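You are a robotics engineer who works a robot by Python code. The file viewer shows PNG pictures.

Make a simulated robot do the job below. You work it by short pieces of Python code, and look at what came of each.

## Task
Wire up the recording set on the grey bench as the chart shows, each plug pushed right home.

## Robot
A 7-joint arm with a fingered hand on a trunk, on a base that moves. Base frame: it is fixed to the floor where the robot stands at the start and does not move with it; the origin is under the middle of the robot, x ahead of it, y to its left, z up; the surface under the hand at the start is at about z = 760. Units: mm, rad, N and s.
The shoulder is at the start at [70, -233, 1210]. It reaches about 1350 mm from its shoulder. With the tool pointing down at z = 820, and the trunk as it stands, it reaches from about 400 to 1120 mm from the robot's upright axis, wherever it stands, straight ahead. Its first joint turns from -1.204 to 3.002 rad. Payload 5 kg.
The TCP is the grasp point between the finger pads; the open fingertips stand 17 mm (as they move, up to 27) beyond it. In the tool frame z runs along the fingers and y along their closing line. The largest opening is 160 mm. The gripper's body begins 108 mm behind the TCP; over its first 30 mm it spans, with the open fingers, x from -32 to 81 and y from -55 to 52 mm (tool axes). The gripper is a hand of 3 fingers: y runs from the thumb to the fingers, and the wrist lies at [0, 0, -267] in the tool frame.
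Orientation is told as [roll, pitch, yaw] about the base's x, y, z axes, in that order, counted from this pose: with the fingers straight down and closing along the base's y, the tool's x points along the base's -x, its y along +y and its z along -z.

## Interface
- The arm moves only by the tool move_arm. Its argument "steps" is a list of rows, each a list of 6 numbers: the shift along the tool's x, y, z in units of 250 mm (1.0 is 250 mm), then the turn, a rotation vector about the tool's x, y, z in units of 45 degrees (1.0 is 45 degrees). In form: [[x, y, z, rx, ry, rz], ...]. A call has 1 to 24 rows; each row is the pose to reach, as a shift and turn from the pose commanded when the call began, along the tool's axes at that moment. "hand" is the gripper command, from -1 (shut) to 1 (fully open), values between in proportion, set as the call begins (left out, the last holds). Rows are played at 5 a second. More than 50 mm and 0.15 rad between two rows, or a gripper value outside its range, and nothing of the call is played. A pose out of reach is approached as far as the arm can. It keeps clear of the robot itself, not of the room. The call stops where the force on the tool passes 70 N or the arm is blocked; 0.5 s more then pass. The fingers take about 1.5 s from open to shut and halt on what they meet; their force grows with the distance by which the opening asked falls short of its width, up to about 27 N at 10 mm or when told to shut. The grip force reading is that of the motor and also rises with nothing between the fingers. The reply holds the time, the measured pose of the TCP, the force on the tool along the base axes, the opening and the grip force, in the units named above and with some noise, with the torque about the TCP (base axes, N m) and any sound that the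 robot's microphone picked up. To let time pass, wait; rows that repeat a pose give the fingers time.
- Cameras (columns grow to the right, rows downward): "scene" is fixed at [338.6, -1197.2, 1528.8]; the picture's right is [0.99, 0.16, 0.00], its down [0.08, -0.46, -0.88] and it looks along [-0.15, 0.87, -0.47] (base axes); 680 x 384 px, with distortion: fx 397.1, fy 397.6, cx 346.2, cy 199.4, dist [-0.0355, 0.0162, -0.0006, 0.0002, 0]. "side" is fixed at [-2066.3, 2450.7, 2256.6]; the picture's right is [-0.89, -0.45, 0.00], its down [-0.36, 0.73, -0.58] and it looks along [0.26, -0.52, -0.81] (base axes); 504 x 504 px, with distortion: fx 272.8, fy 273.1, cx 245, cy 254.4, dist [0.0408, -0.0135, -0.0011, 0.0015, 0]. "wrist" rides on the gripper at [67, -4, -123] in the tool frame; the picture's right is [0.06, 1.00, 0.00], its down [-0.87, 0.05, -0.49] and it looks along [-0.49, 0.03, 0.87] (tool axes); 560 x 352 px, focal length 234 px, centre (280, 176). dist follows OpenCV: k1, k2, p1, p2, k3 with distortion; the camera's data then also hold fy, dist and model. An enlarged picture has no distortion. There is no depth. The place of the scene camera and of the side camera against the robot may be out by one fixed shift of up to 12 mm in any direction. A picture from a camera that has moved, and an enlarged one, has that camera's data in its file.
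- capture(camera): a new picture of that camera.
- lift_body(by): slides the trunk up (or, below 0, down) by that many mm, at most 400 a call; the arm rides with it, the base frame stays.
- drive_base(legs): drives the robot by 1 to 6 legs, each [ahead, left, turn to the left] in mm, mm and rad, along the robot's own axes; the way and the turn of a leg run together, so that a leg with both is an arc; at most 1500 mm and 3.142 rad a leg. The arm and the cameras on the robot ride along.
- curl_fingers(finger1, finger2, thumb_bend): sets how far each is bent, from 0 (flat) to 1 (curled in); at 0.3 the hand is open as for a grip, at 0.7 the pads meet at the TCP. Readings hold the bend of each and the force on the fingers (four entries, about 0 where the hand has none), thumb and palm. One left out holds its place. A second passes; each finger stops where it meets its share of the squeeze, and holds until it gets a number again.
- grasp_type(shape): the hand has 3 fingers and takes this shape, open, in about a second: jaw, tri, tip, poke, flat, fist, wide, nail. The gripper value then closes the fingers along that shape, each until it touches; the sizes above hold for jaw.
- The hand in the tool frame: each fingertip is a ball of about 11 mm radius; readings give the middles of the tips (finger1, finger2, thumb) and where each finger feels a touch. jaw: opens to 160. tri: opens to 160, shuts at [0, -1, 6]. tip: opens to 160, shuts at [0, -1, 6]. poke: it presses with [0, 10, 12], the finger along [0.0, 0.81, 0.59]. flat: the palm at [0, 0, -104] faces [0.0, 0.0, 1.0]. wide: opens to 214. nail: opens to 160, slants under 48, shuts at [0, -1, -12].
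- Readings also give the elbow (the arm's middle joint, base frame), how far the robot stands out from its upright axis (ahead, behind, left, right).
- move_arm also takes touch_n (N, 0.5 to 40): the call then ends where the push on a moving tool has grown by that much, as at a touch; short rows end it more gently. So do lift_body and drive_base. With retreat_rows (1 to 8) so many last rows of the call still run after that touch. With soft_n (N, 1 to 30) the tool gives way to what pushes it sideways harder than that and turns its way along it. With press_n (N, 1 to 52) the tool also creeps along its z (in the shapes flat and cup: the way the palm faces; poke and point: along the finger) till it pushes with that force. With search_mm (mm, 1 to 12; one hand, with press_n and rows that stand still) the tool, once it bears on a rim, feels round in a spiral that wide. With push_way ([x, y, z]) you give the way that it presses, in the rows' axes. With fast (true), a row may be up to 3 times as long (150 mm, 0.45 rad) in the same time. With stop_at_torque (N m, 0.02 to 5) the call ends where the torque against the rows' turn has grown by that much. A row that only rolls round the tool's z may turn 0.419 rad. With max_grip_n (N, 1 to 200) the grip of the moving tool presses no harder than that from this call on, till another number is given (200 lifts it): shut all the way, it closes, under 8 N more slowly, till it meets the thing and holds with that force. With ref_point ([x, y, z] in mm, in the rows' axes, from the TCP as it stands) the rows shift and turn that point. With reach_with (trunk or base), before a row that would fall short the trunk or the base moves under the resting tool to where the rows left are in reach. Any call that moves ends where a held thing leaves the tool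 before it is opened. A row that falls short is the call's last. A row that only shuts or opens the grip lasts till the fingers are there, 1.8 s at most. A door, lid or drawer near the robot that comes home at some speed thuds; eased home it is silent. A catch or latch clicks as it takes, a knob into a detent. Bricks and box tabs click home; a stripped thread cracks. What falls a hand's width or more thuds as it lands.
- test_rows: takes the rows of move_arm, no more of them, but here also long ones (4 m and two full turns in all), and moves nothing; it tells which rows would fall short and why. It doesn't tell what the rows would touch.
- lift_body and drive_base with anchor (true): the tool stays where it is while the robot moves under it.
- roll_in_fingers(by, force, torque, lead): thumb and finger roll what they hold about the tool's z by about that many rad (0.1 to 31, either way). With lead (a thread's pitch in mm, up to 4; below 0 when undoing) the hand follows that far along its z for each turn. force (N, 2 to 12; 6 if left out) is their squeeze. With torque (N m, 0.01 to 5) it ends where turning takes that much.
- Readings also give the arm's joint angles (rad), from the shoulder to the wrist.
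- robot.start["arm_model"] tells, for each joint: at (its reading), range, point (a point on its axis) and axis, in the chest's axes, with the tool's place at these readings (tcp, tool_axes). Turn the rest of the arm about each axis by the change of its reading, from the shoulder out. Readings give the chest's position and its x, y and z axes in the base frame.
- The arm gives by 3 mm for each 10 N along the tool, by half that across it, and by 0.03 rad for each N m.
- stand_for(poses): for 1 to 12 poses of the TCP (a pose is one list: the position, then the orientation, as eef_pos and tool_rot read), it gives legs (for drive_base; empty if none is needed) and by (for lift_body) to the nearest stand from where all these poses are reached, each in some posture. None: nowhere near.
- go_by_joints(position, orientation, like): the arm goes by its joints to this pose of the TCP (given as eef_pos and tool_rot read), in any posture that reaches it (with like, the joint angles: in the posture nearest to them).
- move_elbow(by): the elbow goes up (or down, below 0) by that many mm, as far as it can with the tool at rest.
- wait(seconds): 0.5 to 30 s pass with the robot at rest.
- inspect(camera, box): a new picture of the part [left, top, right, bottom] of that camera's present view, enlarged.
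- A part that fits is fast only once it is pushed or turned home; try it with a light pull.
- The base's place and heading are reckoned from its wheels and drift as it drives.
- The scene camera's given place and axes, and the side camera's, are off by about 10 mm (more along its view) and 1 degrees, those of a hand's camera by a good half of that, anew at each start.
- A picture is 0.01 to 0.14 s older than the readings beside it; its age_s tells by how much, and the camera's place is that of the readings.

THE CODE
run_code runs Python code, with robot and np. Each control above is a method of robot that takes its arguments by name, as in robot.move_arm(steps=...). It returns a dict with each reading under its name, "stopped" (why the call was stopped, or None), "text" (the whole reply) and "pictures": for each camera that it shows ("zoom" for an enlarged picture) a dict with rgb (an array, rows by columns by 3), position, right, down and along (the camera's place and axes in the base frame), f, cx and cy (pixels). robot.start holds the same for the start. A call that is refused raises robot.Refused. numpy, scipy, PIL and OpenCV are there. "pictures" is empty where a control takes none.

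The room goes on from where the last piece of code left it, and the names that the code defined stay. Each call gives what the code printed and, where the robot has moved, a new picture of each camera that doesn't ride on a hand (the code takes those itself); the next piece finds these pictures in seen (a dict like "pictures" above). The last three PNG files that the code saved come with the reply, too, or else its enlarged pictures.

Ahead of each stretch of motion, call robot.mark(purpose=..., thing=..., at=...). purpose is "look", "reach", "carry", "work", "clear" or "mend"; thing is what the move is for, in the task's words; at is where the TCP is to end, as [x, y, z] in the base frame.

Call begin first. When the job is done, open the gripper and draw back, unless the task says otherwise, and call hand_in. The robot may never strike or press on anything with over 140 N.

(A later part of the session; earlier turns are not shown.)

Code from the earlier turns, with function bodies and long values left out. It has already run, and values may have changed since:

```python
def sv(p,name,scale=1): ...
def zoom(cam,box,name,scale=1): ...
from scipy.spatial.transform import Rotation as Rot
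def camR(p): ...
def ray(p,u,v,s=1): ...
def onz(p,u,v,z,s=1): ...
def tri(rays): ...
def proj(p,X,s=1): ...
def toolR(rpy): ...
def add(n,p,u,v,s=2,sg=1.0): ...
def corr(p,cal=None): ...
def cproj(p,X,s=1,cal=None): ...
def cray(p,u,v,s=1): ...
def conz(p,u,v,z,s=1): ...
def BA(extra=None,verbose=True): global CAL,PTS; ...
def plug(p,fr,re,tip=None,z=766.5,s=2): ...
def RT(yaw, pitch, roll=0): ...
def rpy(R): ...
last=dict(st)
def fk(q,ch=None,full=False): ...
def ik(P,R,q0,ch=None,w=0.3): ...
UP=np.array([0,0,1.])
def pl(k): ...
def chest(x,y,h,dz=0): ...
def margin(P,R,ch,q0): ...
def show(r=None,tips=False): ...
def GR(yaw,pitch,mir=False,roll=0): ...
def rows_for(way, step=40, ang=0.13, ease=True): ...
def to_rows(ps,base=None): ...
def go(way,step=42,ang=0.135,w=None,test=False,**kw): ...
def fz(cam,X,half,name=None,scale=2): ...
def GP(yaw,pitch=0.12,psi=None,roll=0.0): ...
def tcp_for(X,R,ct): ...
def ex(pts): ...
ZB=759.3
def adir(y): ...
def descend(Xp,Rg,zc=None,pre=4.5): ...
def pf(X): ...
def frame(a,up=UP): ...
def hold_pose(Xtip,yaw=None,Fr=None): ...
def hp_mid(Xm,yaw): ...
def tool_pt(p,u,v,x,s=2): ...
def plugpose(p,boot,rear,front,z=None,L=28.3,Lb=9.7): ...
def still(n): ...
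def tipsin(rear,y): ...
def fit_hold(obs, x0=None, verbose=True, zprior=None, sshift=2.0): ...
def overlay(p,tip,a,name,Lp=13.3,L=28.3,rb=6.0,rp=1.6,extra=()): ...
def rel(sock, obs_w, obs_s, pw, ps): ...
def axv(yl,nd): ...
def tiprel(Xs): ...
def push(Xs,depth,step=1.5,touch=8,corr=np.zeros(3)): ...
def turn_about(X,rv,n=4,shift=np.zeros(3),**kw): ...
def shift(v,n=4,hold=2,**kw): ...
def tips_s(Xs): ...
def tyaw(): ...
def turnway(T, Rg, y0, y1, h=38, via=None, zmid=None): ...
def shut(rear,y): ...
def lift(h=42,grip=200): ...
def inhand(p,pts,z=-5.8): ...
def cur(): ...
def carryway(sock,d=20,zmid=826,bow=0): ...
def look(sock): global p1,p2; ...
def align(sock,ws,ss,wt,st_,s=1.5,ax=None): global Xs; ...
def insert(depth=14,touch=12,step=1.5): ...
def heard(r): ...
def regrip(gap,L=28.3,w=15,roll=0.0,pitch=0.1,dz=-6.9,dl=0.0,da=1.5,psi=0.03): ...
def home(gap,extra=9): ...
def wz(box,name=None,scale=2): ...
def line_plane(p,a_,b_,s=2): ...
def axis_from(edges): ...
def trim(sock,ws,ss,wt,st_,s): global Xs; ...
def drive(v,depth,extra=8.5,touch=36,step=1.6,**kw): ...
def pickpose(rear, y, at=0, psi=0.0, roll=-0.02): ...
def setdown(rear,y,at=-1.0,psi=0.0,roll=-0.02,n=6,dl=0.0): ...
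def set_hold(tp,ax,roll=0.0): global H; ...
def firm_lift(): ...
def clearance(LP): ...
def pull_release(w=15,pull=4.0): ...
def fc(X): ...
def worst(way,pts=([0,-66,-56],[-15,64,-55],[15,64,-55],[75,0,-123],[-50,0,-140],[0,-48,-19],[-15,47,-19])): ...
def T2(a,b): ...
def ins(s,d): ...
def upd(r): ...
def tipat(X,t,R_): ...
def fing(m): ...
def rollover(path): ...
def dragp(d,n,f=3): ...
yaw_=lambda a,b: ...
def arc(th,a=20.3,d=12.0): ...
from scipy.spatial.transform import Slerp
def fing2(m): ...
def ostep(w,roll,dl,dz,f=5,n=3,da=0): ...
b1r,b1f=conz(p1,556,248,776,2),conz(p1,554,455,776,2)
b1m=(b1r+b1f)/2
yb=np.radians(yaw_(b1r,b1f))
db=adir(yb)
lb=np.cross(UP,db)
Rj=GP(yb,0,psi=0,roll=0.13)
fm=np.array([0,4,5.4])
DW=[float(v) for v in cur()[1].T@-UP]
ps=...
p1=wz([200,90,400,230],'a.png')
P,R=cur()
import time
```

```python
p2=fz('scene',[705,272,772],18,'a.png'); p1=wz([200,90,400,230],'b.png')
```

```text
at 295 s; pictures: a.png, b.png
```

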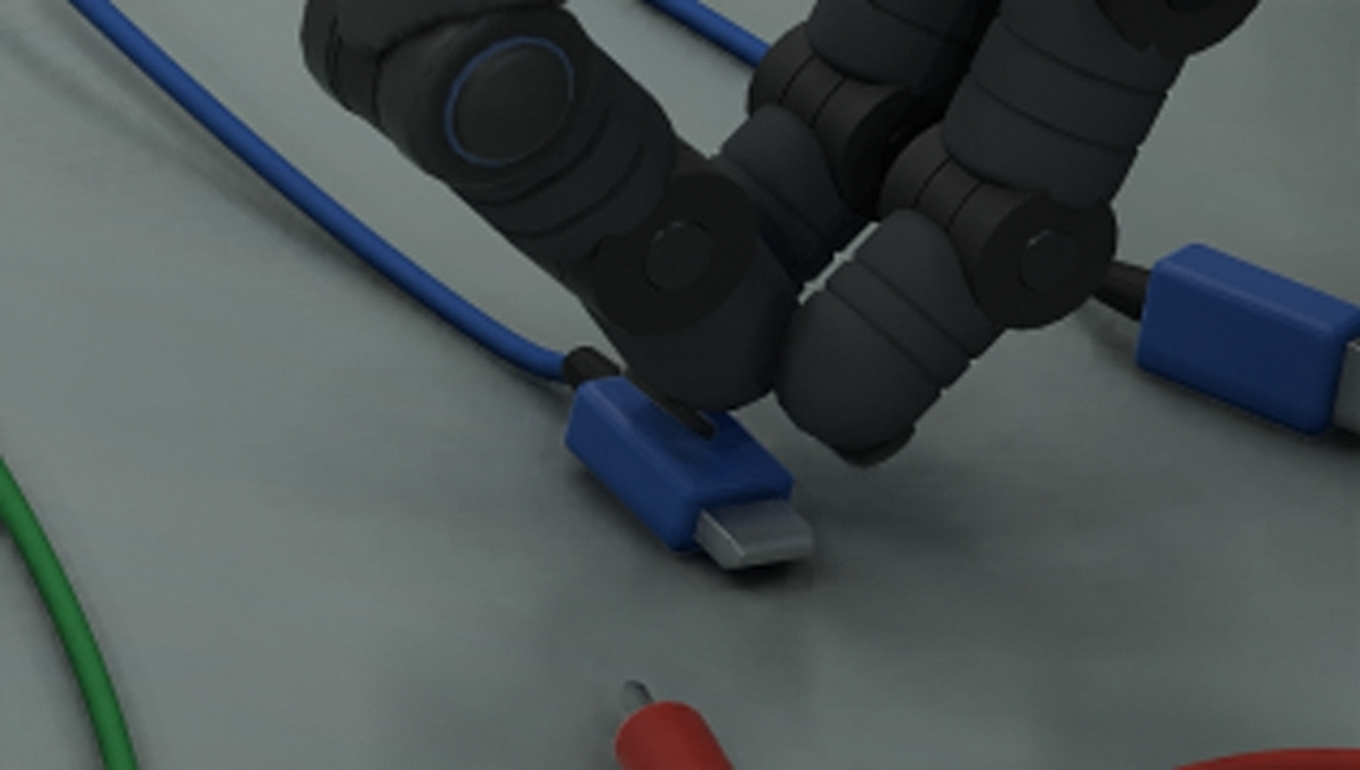

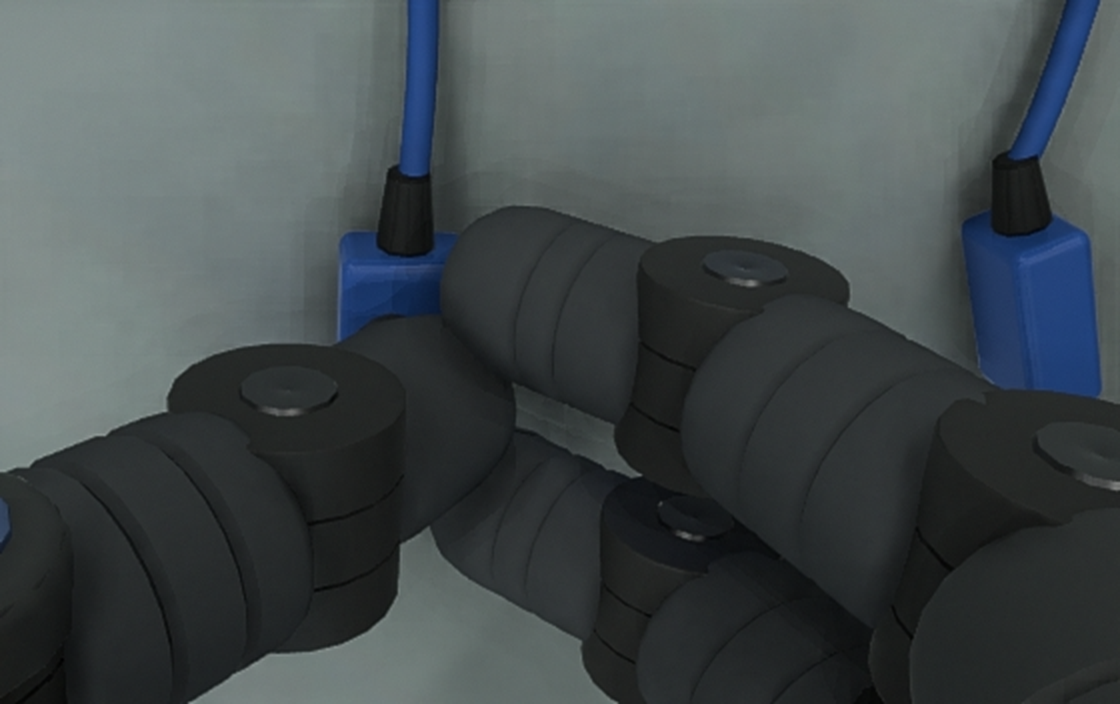

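```python
P,R=cur()
upd(robot.move_arm(steps=to_rows([(P+[0,0,1.5],R),(P+[0,0,3],R)]))); show(); fing2(b1m)
p2=fz('scene',[705,272,772],18,'a.png'); time.sleep(1.0); p2=fz('scene',[705,272,772],18,'b.png'); p1=wz([200,90,400,230],'c.png')
```

```text
t 297.3 pos [707.9, 264.9, 793.5] rot [0.127, 0.002, -1.157] F [-0.5, 1.3, 0.0] T [0.0, 0.03, 0.0] w 0.0 grip 8.6 stop None
   q [1.784, 0.384, -2.005, 1.712, -1.115, 0.042, 2.48] tips [[14.4, 6.2, 6.0], [-15.3, 6.2, 5.6], [-0.1, -5.9, 4.4]] ff [0.0, 0.0, 0.0, 0.1, 0.0, 0.0]
tips (along,left,h) [array([-14.9 ,  31.42,  29.45]), array([14.8 , 31.33, 29.76]), array([-0.41, 19.2 , 29.46])] touch []
at 299 s; pictures: scene, side, a.png, b.png, c.png
```

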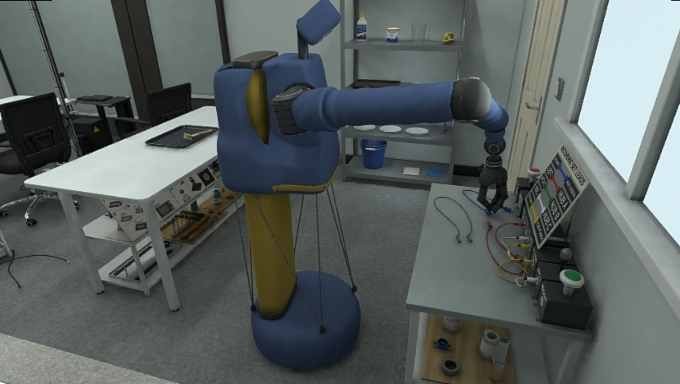

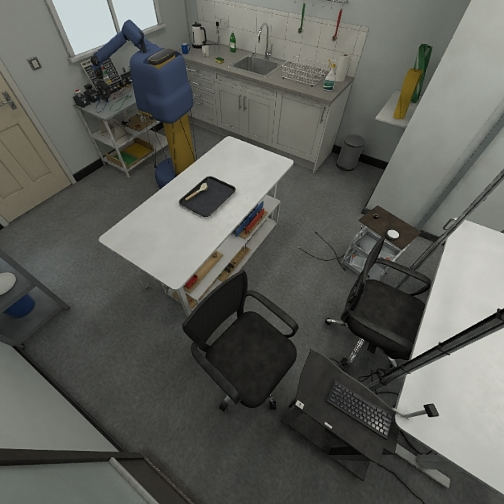

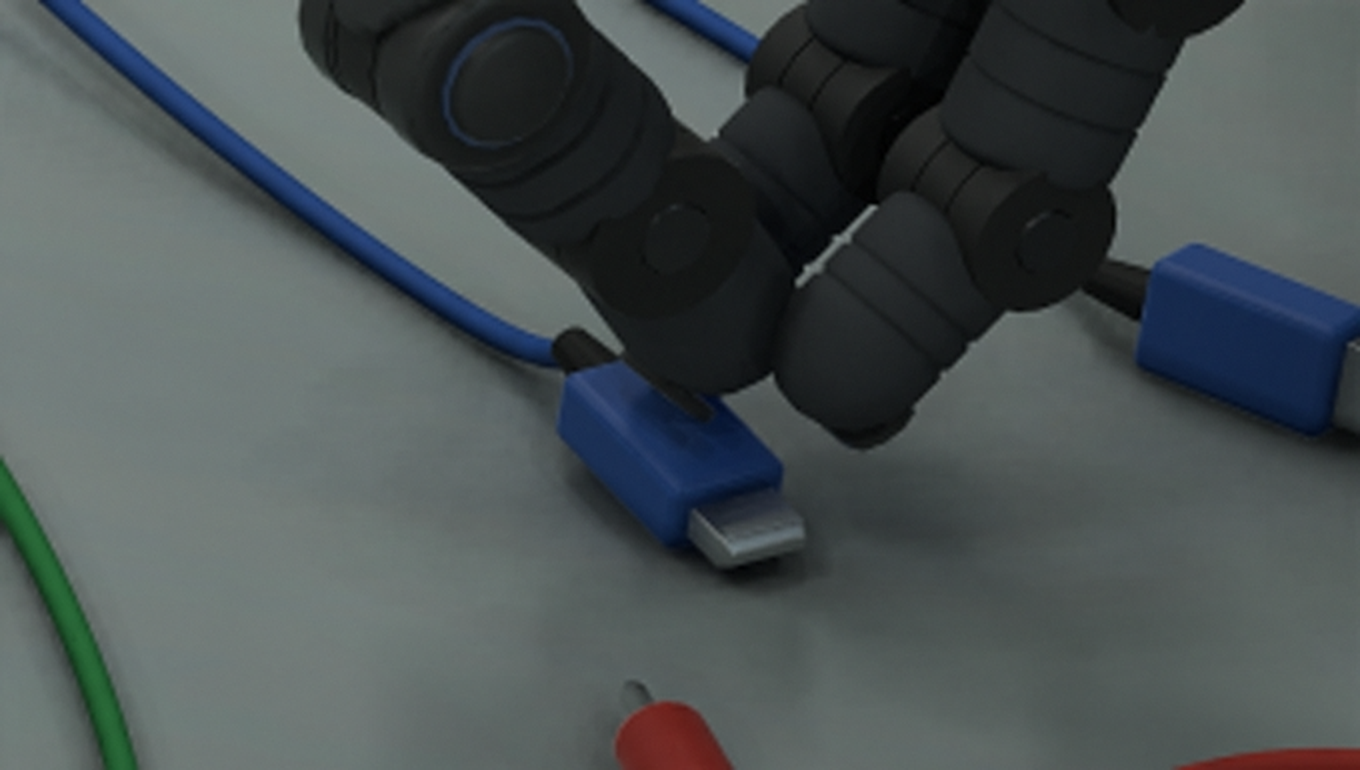

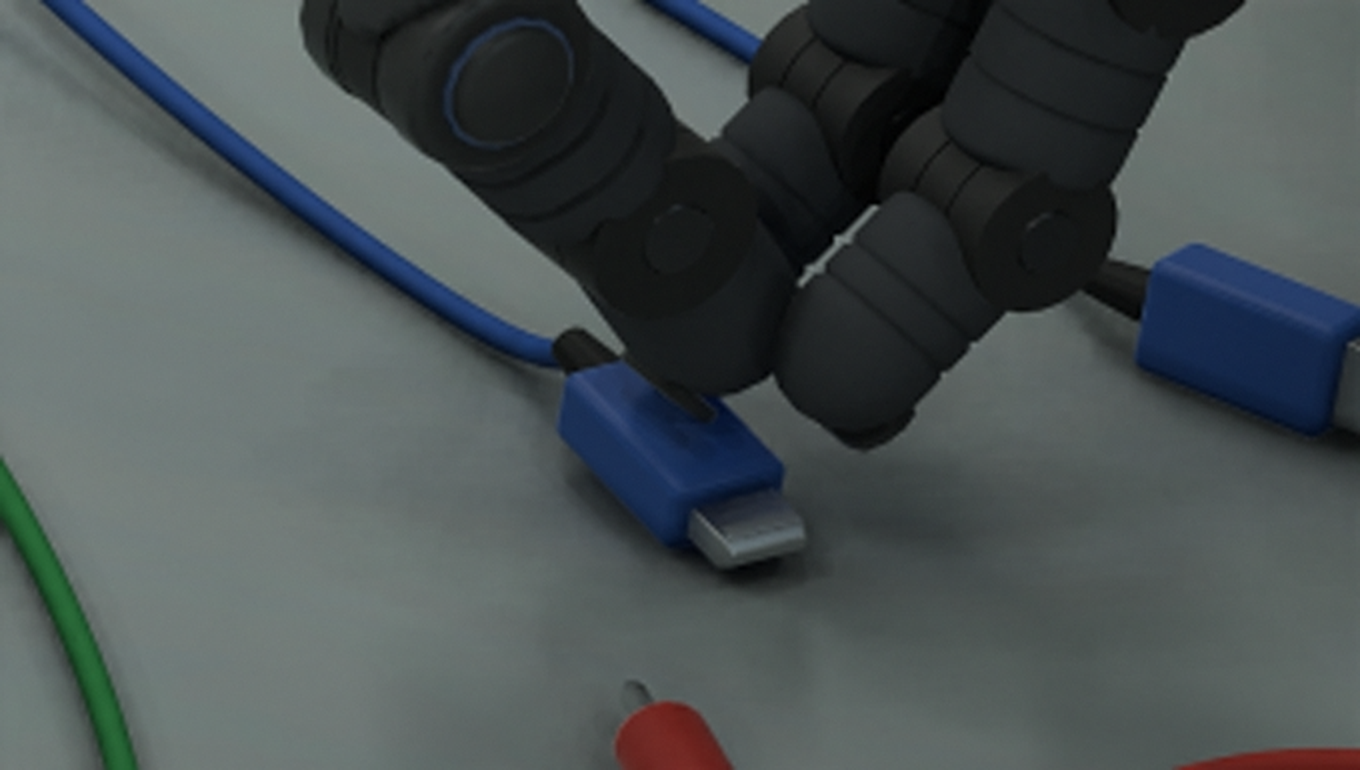

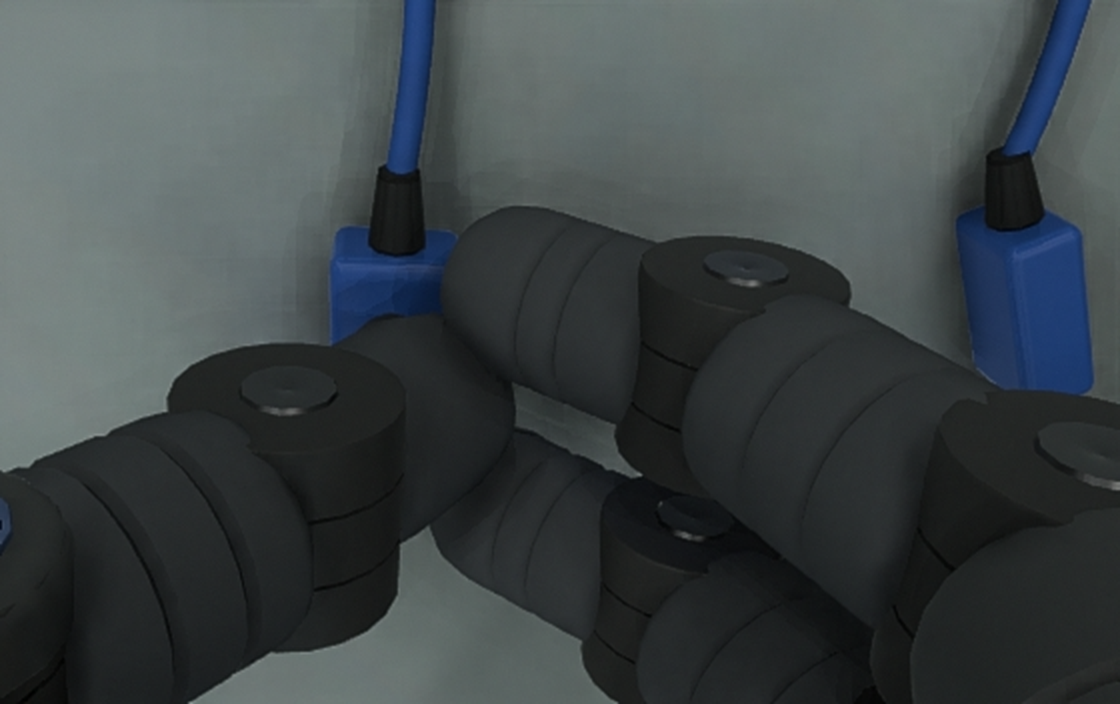

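```python
P,R=cur()
upd(robot.move_arm(steps=to_rows([(P+[0,0,2.5],R)]))); show(); fing2(b1m)
p2=fz('scene',[705,272,772],18,'b.png'); p1=wz([200,90,400,230],'c.png')
```

```text
t 301.9 pos [708.0, 264.8, 797.4] rot [0.127, 0.002, -1.157] F [-0.5, -0.1, -0.3] T [0.0, 0.0, -0.02] w 0.0 grip 9.1 stop None
   q [1.787, 0.384, -2.002, 1.712, -1.119, 0.045, 2.48] tips [[14.4, 6.2, 6.0], [-15.3, 6.2, 5.6], [-0.4, -6.6, 4.2]] ff [0.0, 0.0, 0.0, 0.0, 0.0, 0.1]
tips (along,left,h) [array([-14.42,  31.79,  33.62]), array([15.28, 31.7 , 33.94]), array([ 0.37, 18.84, 33.75])] touch []
at 302 s; pictures: scene, side, b.png, c.png
```

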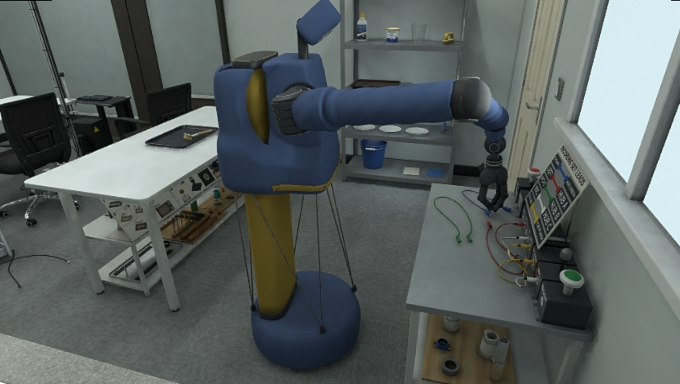

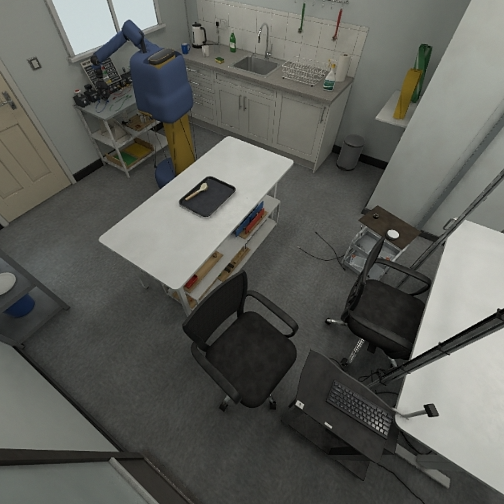

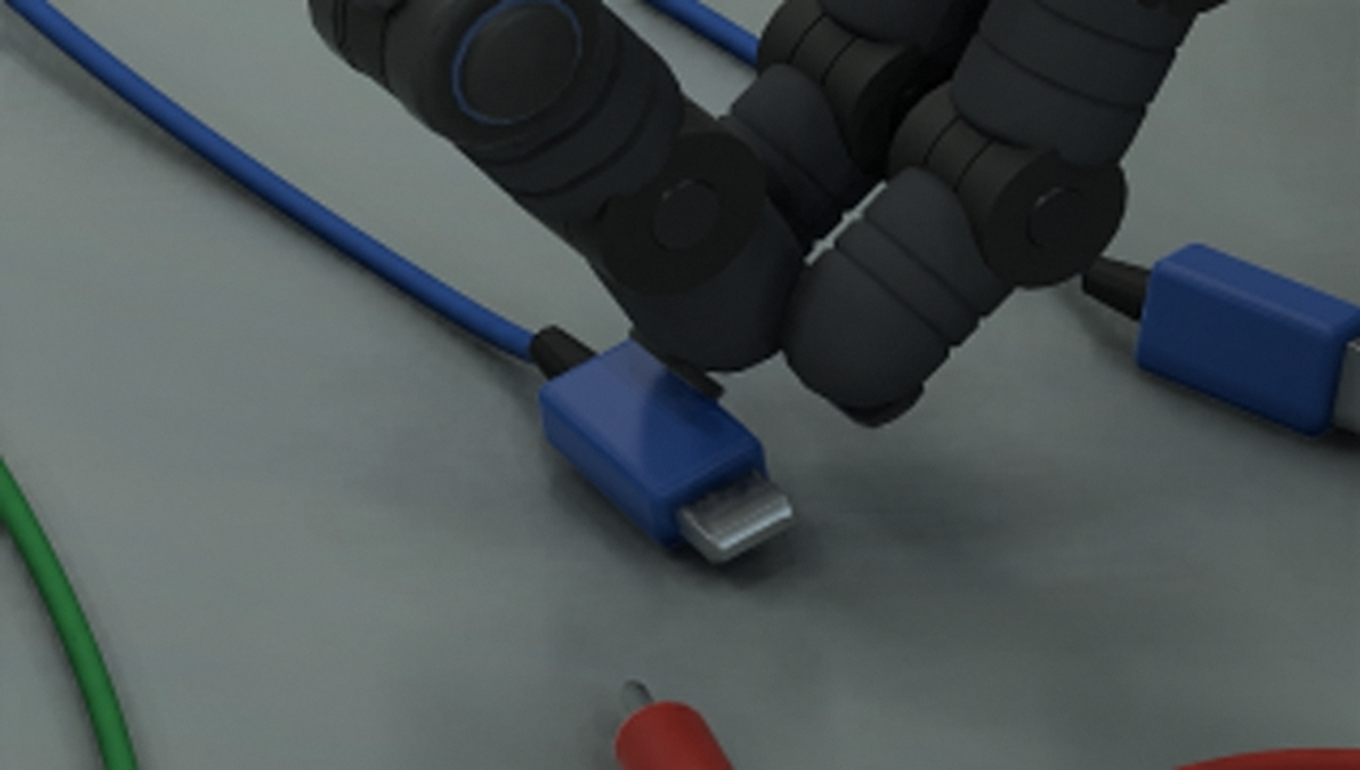

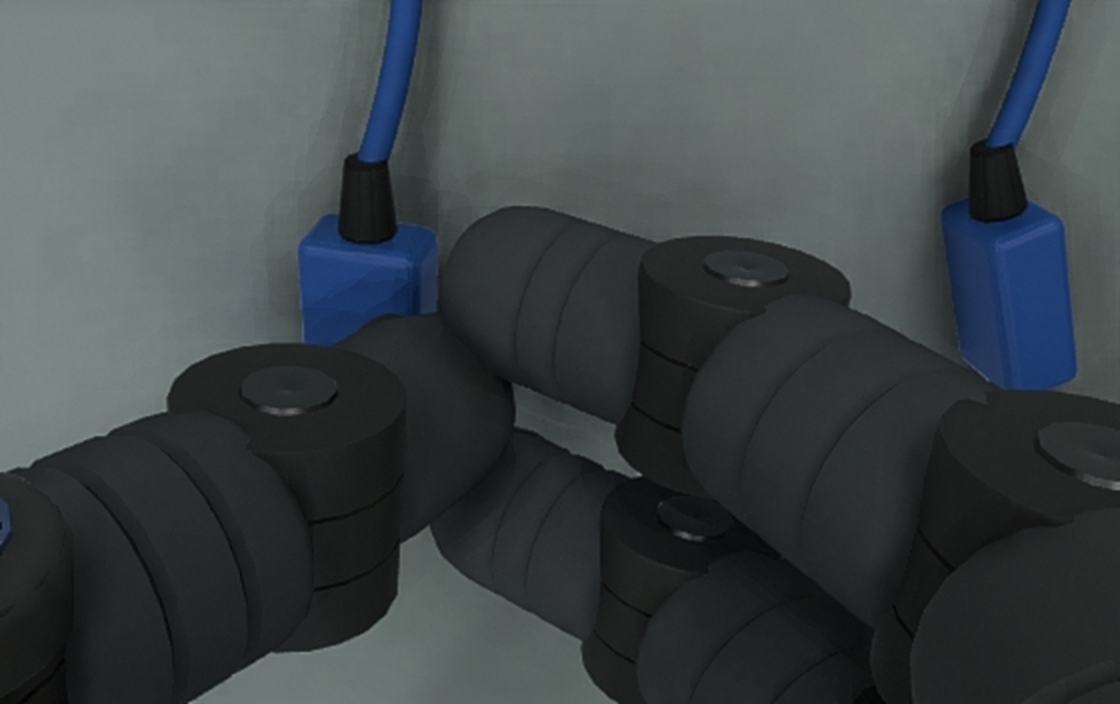

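```python
P,R=cur()
upd(robot.move_arm(steps=to_rows([(P-2.5*lb+[0,0,-0.5],R),(P-3.5*lb+[0,0,-3.5],R),(P-3.5*lb+[0,0,-6.8],R)]),touch_n=6)); show(); fing2(b1m)
p2=fz('scene',[705,272,772],18,'b.png'); p1=wz([200,90,400,230],'c.png')
```

```text
t 305.6 pos [705.0, 263.5, 790.8] rot [0.127, 0.002, -1.157] F [0.5, -0.1, 0.5] T [-0.01, -0.01, -0.02] w 0.0 grip 9.4 stop None
   q [1.778, 0.387, -2.004, 1.719, -1.115, 0.035, 2.482] tips [[14.4, 6.2, 6.0], [-15.3, 6.2, 5.6], [0.7, -5.8, 4.0]] ff [0.1, 0.0, 0.1, 0.0, 0.0, 0.0]
tips (along,left,h) [array([-15.12,  27.69,  26.94]), array([14.58, 27.6 , 27.26]), array([-1.44, 15.52, 27.38])] touch []
at 306 s; pictures: scene, side, b.png, c.png
```

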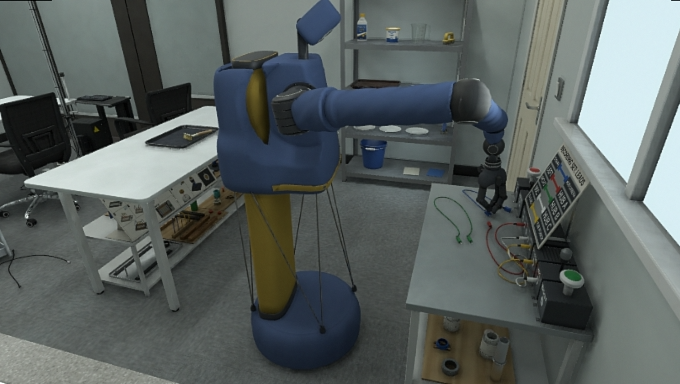

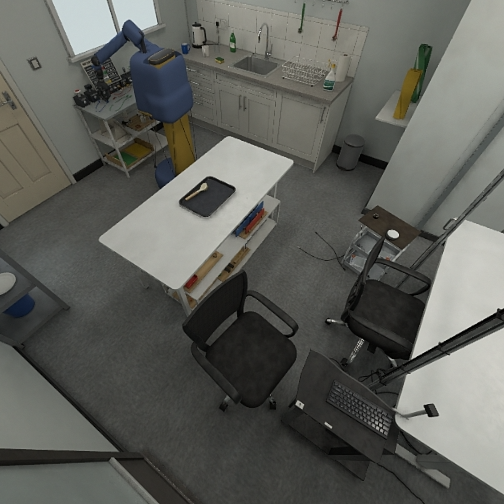

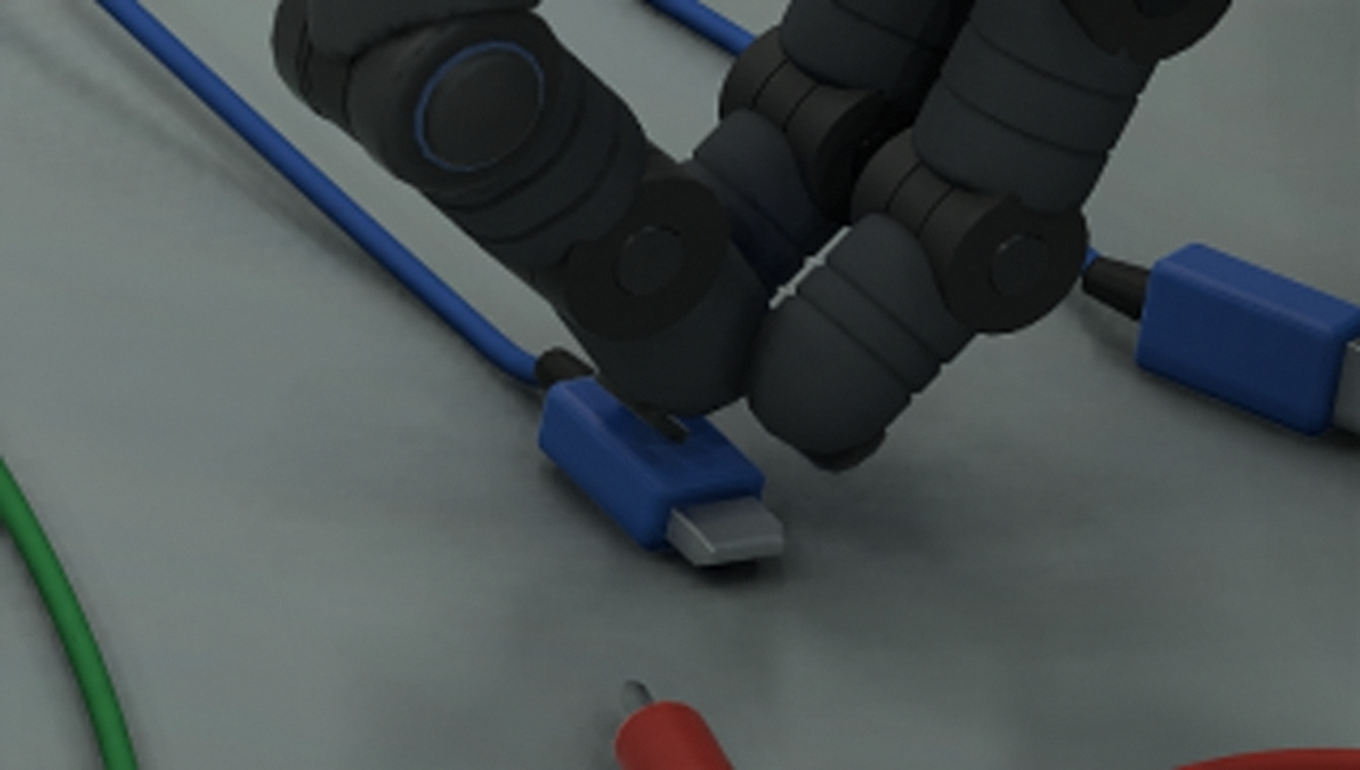

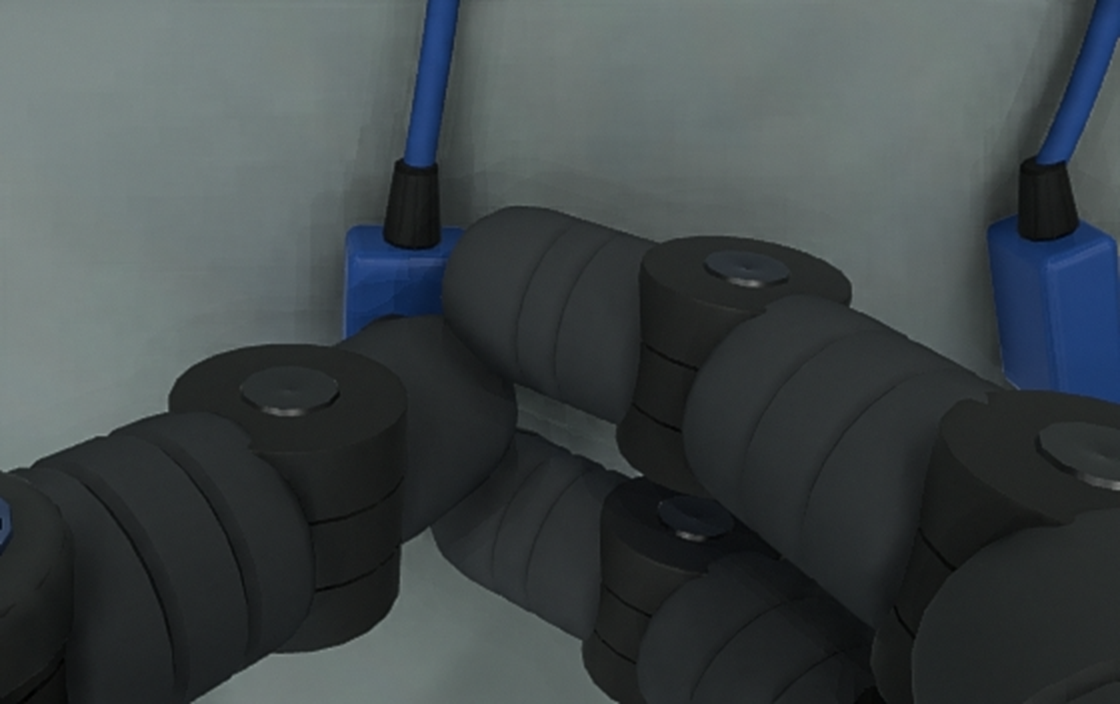

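```python
X=conz(p1,347,253,771.5,2); print('right rear top corner',frame(db).T@(X-b1m))
P,R=cur()
upd(robot.move_arm(steps=to_rows([(P-d*lb+[0,0,-0.3],R) for d in (2.5,5,7.5,10)]),touch_n=6)); show(); fing2(b1m)
p2=fz('scene',[705,272,772],18,'b.png'); p1=wz([200,90,400,230],'c.png')
```

```text
right rear top corner [-14.34   6.57  12.2 ]
t 309.2 pos [697.4, 259.8, 790.8] rot [0.129, 0.002, -1.157] F [-0.1, 0.2, 3.3] T [-0.02, -0.05, -0.04] w 0.0 grip 8.9 stop None
   q [1.78, 0.401, -2.002, 1.745, -1.117, 0.024, 2.492] tips [[14.4, 6.2, 6.0], [-15.3, 6.2, 5.6], [0.7, -5.8, 4.0]] ff [0.0, 0.1, 0.1, 0.1, 0.1, 0.0]
tips (along,left,h) [array([-13.95,  19.59,  26.62]), array([15.75, 19.47, 26.95]), array([-0.27,  7.4 , 27.02])] touch []
at 309 s; pictures: scene, side, b.png, c.png
```

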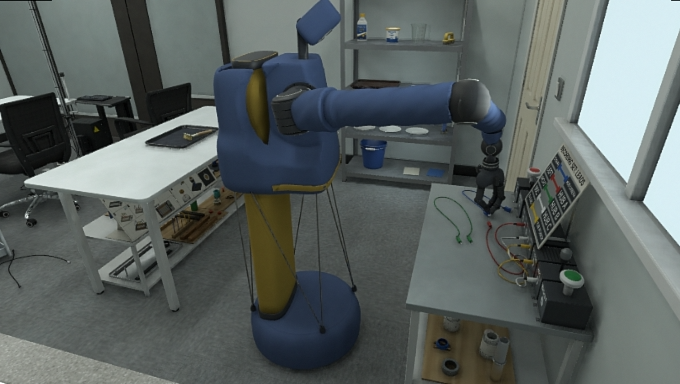

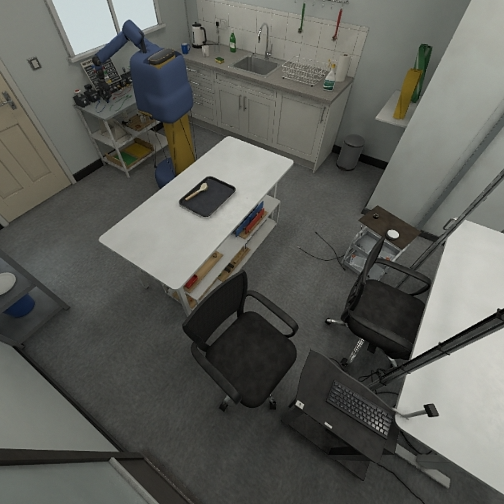

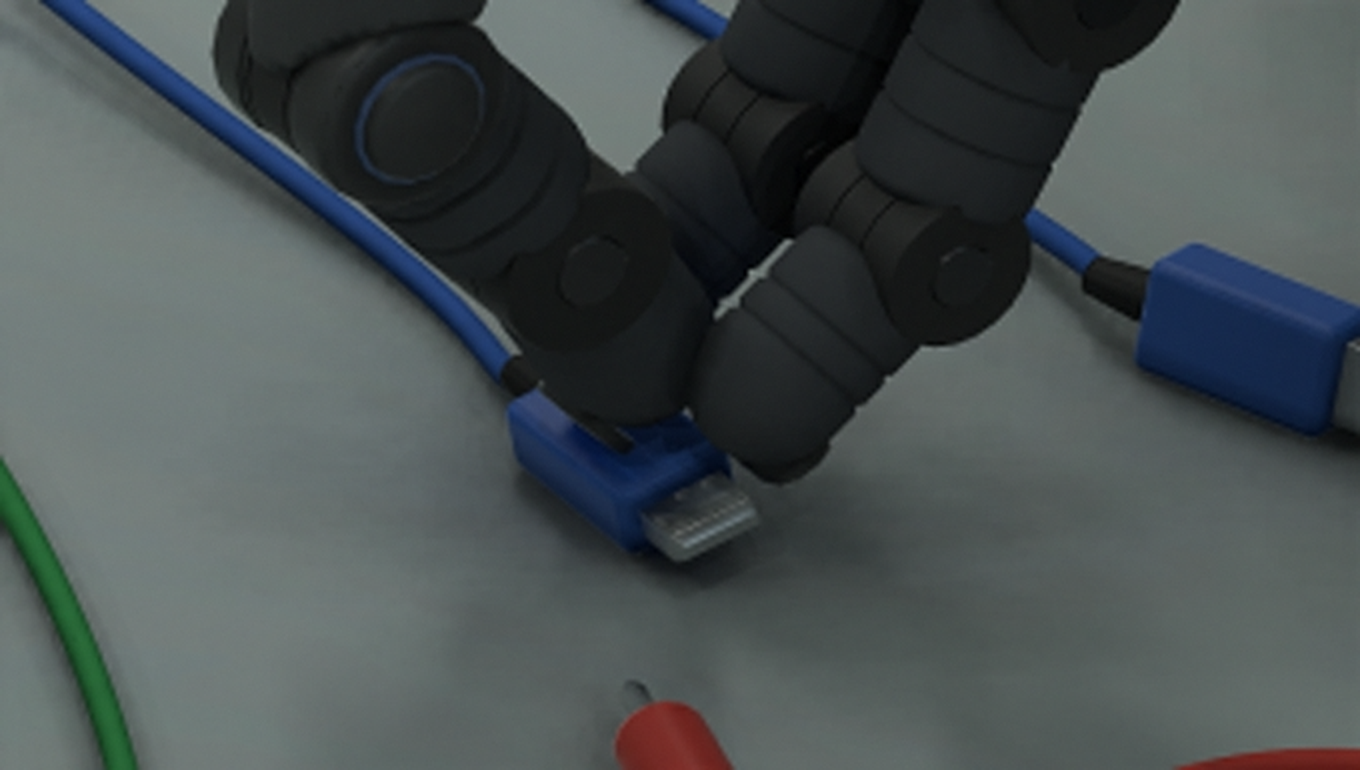

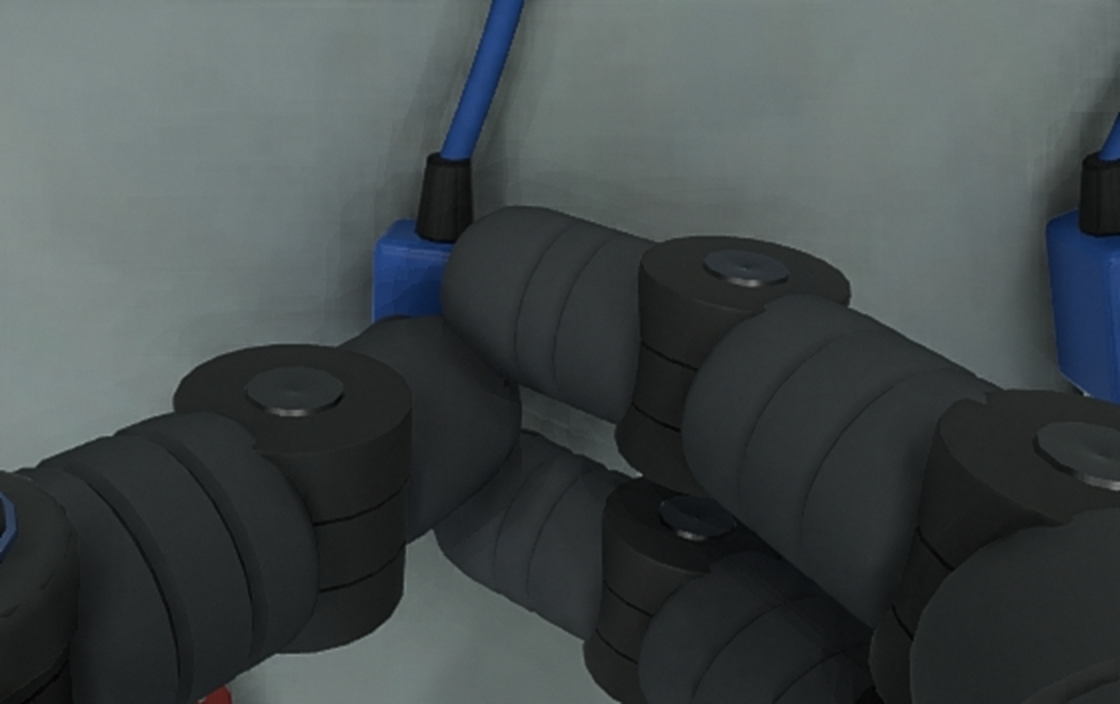

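```python
P,R=cur(); DW=[float(v) for v in R.T@-UP]; th=np.array([0,-5,17.]); X=P+R@th; Rq=GP(yb,0,psi=0,roll=0.19); sl=Slerp([0,1],Rot.from_matrix([R,Rq]))
ps=[tipat(X+5.5*s*lb+[0,0,-1.3*s],th,sl(s).as_matrix()) for s in (0.25,0.5,0.75,1,1)]
upd(robot.move_arm(steps=to_rows(ps),press_n=4,push_way=DW,hand=-1,max_grip_n=200)); show(); fing2(b1m)
p2=fz('scene',[700,270,772],18,'b.png'); p1=wz([215,100,345,210],'c.png')
```

```text
t 310.8 pos [700.3, 261.6, 790.3] rot [0.184, 0.003, -1.158] F [-0.4, -0.3, 2.5] T [0.01, 0.03, -0.02] w 0.0 grip 22.0 stop None
   q [1.773, 0.419, -1.998, 1.773, -1.087, -0.04, 2.499] tips [[15.4, 5.5, 5.3], [-14.6, 5.0, 4.9], [0.3, -5.4, 2.8]] ff [0.1, 0.0, 0.1, 0.0, 0.1, 0.0]
tips (along,left,h) [array([-16.03,  23.08,  26.7 ]), array([13.97, 22.49, 26.93]), array([-0.94, 11.89, 27.13])] touch []
at 311 s; pictures: scene, side, b.png, c.png
```

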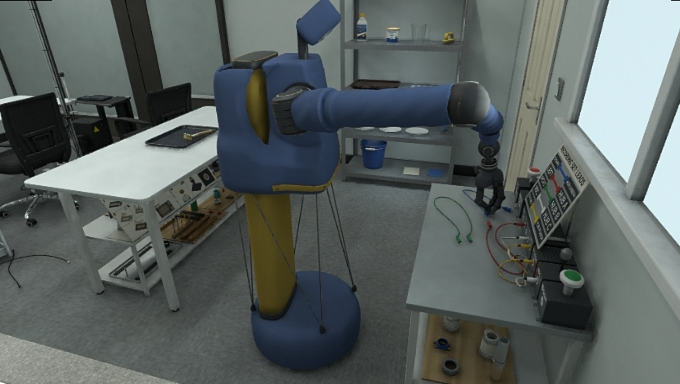

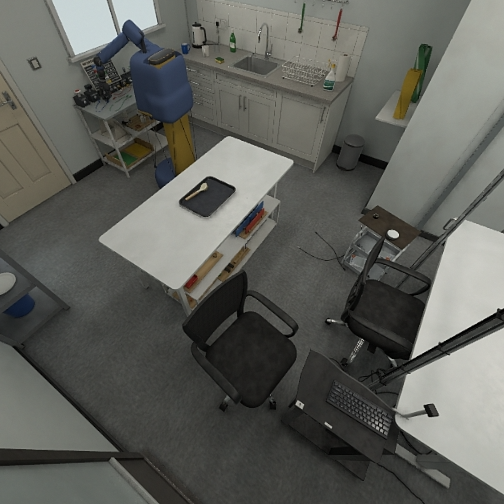

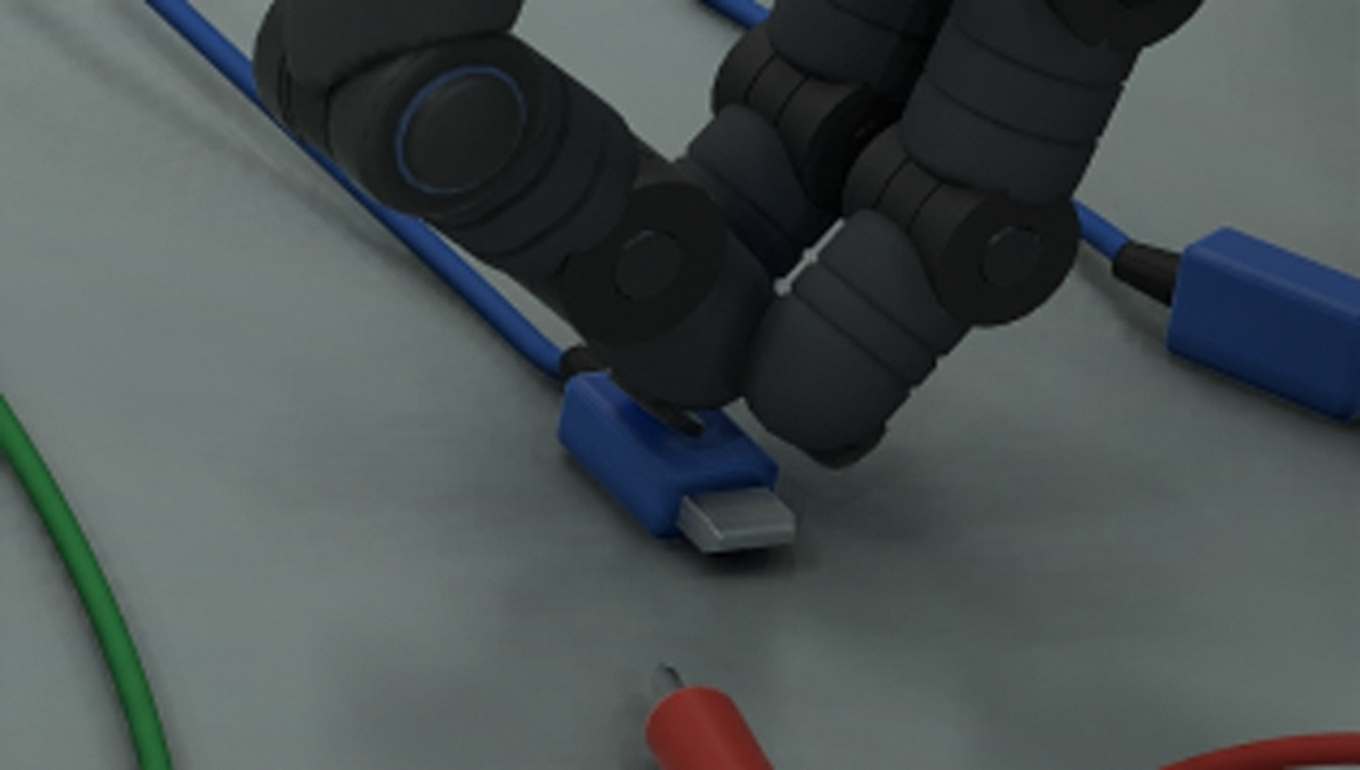

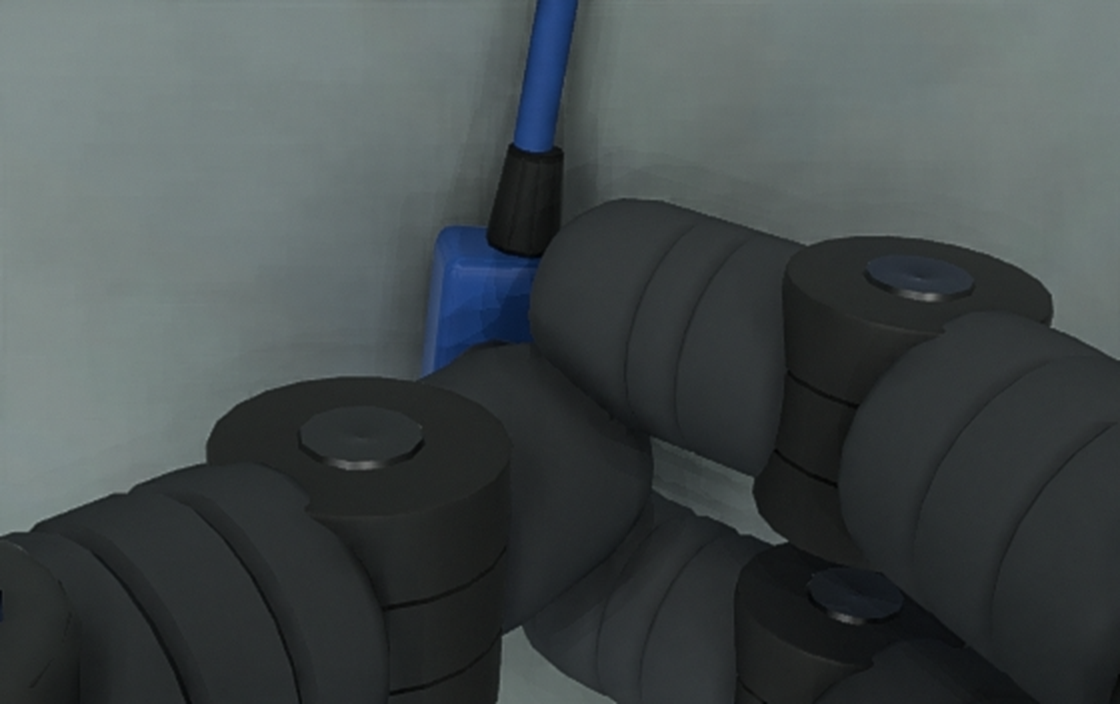

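```python
import inspect as _ins
print(cur())
```

```text
(array([698.73, 266.46, 790.17]), array([[-0.4 ,  0.9 ,  0.17],
       [ 0.92,  0.4 ,  0.08],
       [ 0.  ,  0.18, -0.98]]))
at 311 s; pictures: none, as the robot has not moved
```

```python
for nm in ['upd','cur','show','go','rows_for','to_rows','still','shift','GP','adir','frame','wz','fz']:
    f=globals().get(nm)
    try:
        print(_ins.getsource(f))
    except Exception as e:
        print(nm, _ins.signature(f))
print(last['text'])
print(b1m,db,lb,yb,DW)
p1=wz([200,110,370,240],'a.png'); p2=fz('scene',np.array([700,270,770.]),60,'b.png'); p3=fz('scene',np.array([700,200,770.]),260,'c.png')
```

```text
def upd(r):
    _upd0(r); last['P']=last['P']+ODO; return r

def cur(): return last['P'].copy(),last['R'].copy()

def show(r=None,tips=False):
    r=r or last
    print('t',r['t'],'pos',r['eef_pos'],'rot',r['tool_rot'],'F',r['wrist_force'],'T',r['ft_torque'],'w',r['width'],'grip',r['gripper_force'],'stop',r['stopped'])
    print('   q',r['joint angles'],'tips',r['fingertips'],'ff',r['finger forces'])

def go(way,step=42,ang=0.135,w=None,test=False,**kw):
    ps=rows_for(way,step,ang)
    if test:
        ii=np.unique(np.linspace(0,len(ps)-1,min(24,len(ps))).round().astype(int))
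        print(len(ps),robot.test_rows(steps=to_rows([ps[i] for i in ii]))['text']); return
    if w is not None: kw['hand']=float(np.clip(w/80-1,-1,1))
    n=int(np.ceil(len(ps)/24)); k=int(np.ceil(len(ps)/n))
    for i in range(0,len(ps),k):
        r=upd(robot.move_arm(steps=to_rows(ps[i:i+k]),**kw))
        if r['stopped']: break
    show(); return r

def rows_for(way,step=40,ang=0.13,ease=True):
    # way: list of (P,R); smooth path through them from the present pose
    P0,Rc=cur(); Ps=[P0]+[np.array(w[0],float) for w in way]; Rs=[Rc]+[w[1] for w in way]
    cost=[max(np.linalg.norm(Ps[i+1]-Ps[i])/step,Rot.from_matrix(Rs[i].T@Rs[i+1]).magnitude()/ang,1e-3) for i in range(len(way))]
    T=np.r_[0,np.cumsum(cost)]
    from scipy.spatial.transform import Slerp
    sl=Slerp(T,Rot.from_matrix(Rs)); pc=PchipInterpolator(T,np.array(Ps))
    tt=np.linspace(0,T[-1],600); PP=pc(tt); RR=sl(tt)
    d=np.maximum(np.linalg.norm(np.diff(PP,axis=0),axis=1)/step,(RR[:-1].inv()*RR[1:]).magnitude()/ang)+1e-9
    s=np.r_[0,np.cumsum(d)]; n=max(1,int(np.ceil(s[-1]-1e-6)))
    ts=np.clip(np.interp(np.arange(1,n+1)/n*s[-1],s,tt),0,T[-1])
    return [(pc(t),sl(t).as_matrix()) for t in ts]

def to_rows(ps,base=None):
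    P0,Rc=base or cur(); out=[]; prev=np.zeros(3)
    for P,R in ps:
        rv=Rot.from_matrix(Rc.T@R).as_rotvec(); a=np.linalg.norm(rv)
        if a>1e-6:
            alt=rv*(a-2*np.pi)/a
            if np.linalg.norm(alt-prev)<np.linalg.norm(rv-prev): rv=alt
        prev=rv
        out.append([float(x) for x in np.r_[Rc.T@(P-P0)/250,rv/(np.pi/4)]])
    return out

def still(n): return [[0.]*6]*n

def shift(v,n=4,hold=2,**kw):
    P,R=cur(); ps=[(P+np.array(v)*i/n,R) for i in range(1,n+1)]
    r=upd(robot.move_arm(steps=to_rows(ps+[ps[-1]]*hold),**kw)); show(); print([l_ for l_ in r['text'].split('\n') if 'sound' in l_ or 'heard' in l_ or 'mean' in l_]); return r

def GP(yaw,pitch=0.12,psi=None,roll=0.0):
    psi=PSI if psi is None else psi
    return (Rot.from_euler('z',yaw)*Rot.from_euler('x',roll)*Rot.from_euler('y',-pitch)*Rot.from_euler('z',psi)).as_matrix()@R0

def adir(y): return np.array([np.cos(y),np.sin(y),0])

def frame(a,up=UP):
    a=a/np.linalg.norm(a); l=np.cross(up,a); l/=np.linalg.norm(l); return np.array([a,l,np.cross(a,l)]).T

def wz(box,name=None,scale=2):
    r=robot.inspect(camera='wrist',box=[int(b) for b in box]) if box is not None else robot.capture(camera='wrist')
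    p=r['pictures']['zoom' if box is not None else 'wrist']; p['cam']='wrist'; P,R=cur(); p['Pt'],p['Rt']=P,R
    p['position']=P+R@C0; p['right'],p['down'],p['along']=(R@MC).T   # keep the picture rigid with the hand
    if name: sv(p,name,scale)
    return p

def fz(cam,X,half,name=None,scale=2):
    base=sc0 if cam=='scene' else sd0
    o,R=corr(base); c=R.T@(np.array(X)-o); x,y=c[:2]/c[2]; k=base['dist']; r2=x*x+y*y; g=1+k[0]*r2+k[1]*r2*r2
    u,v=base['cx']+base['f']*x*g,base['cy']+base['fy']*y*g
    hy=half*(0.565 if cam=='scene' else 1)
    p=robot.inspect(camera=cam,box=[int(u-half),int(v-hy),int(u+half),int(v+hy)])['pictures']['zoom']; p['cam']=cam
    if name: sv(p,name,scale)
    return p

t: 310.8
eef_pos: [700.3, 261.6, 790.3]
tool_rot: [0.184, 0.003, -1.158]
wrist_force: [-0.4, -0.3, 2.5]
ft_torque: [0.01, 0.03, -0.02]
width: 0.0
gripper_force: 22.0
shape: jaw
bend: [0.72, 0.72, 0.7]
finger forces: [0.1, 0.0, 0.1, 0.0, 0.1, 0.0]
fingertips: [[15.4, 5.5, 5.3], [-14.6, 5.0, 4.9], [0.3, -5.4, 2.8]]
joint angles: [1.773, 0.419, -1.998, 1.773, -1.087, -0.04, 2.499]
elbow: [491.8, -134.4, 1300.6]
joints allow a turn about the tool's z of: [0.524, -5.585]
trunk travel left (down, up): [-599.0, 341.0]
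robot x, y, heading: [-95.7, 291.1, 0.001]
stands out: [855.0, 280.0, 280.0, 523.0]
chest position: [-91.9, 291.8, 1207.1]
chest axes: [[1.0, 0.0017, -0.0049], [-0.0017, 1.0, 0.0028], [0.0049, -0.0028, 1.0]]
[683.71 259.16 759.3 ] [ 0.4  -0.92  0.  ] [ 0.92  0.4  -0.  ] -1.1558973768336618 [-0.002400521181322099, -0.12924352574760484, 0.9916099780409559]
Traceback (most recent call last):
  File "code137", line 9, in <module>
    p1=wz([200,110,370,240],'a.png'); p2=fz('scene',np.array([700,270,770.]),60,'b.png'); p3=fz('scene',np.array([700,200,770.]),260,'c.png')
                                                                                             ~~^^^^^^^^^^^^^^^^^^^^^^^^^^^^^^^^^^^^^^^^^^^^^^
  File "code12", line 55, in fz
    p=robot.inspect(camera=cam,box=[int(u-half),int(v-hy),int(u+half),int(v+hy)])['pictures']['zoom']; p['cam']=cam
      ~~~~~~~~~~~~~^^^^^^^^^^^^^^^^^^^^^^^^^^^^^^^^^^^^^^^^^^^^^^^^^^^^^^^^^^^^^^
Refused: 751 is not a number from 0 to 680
at 314 s; pictures: a.png, b.png
```

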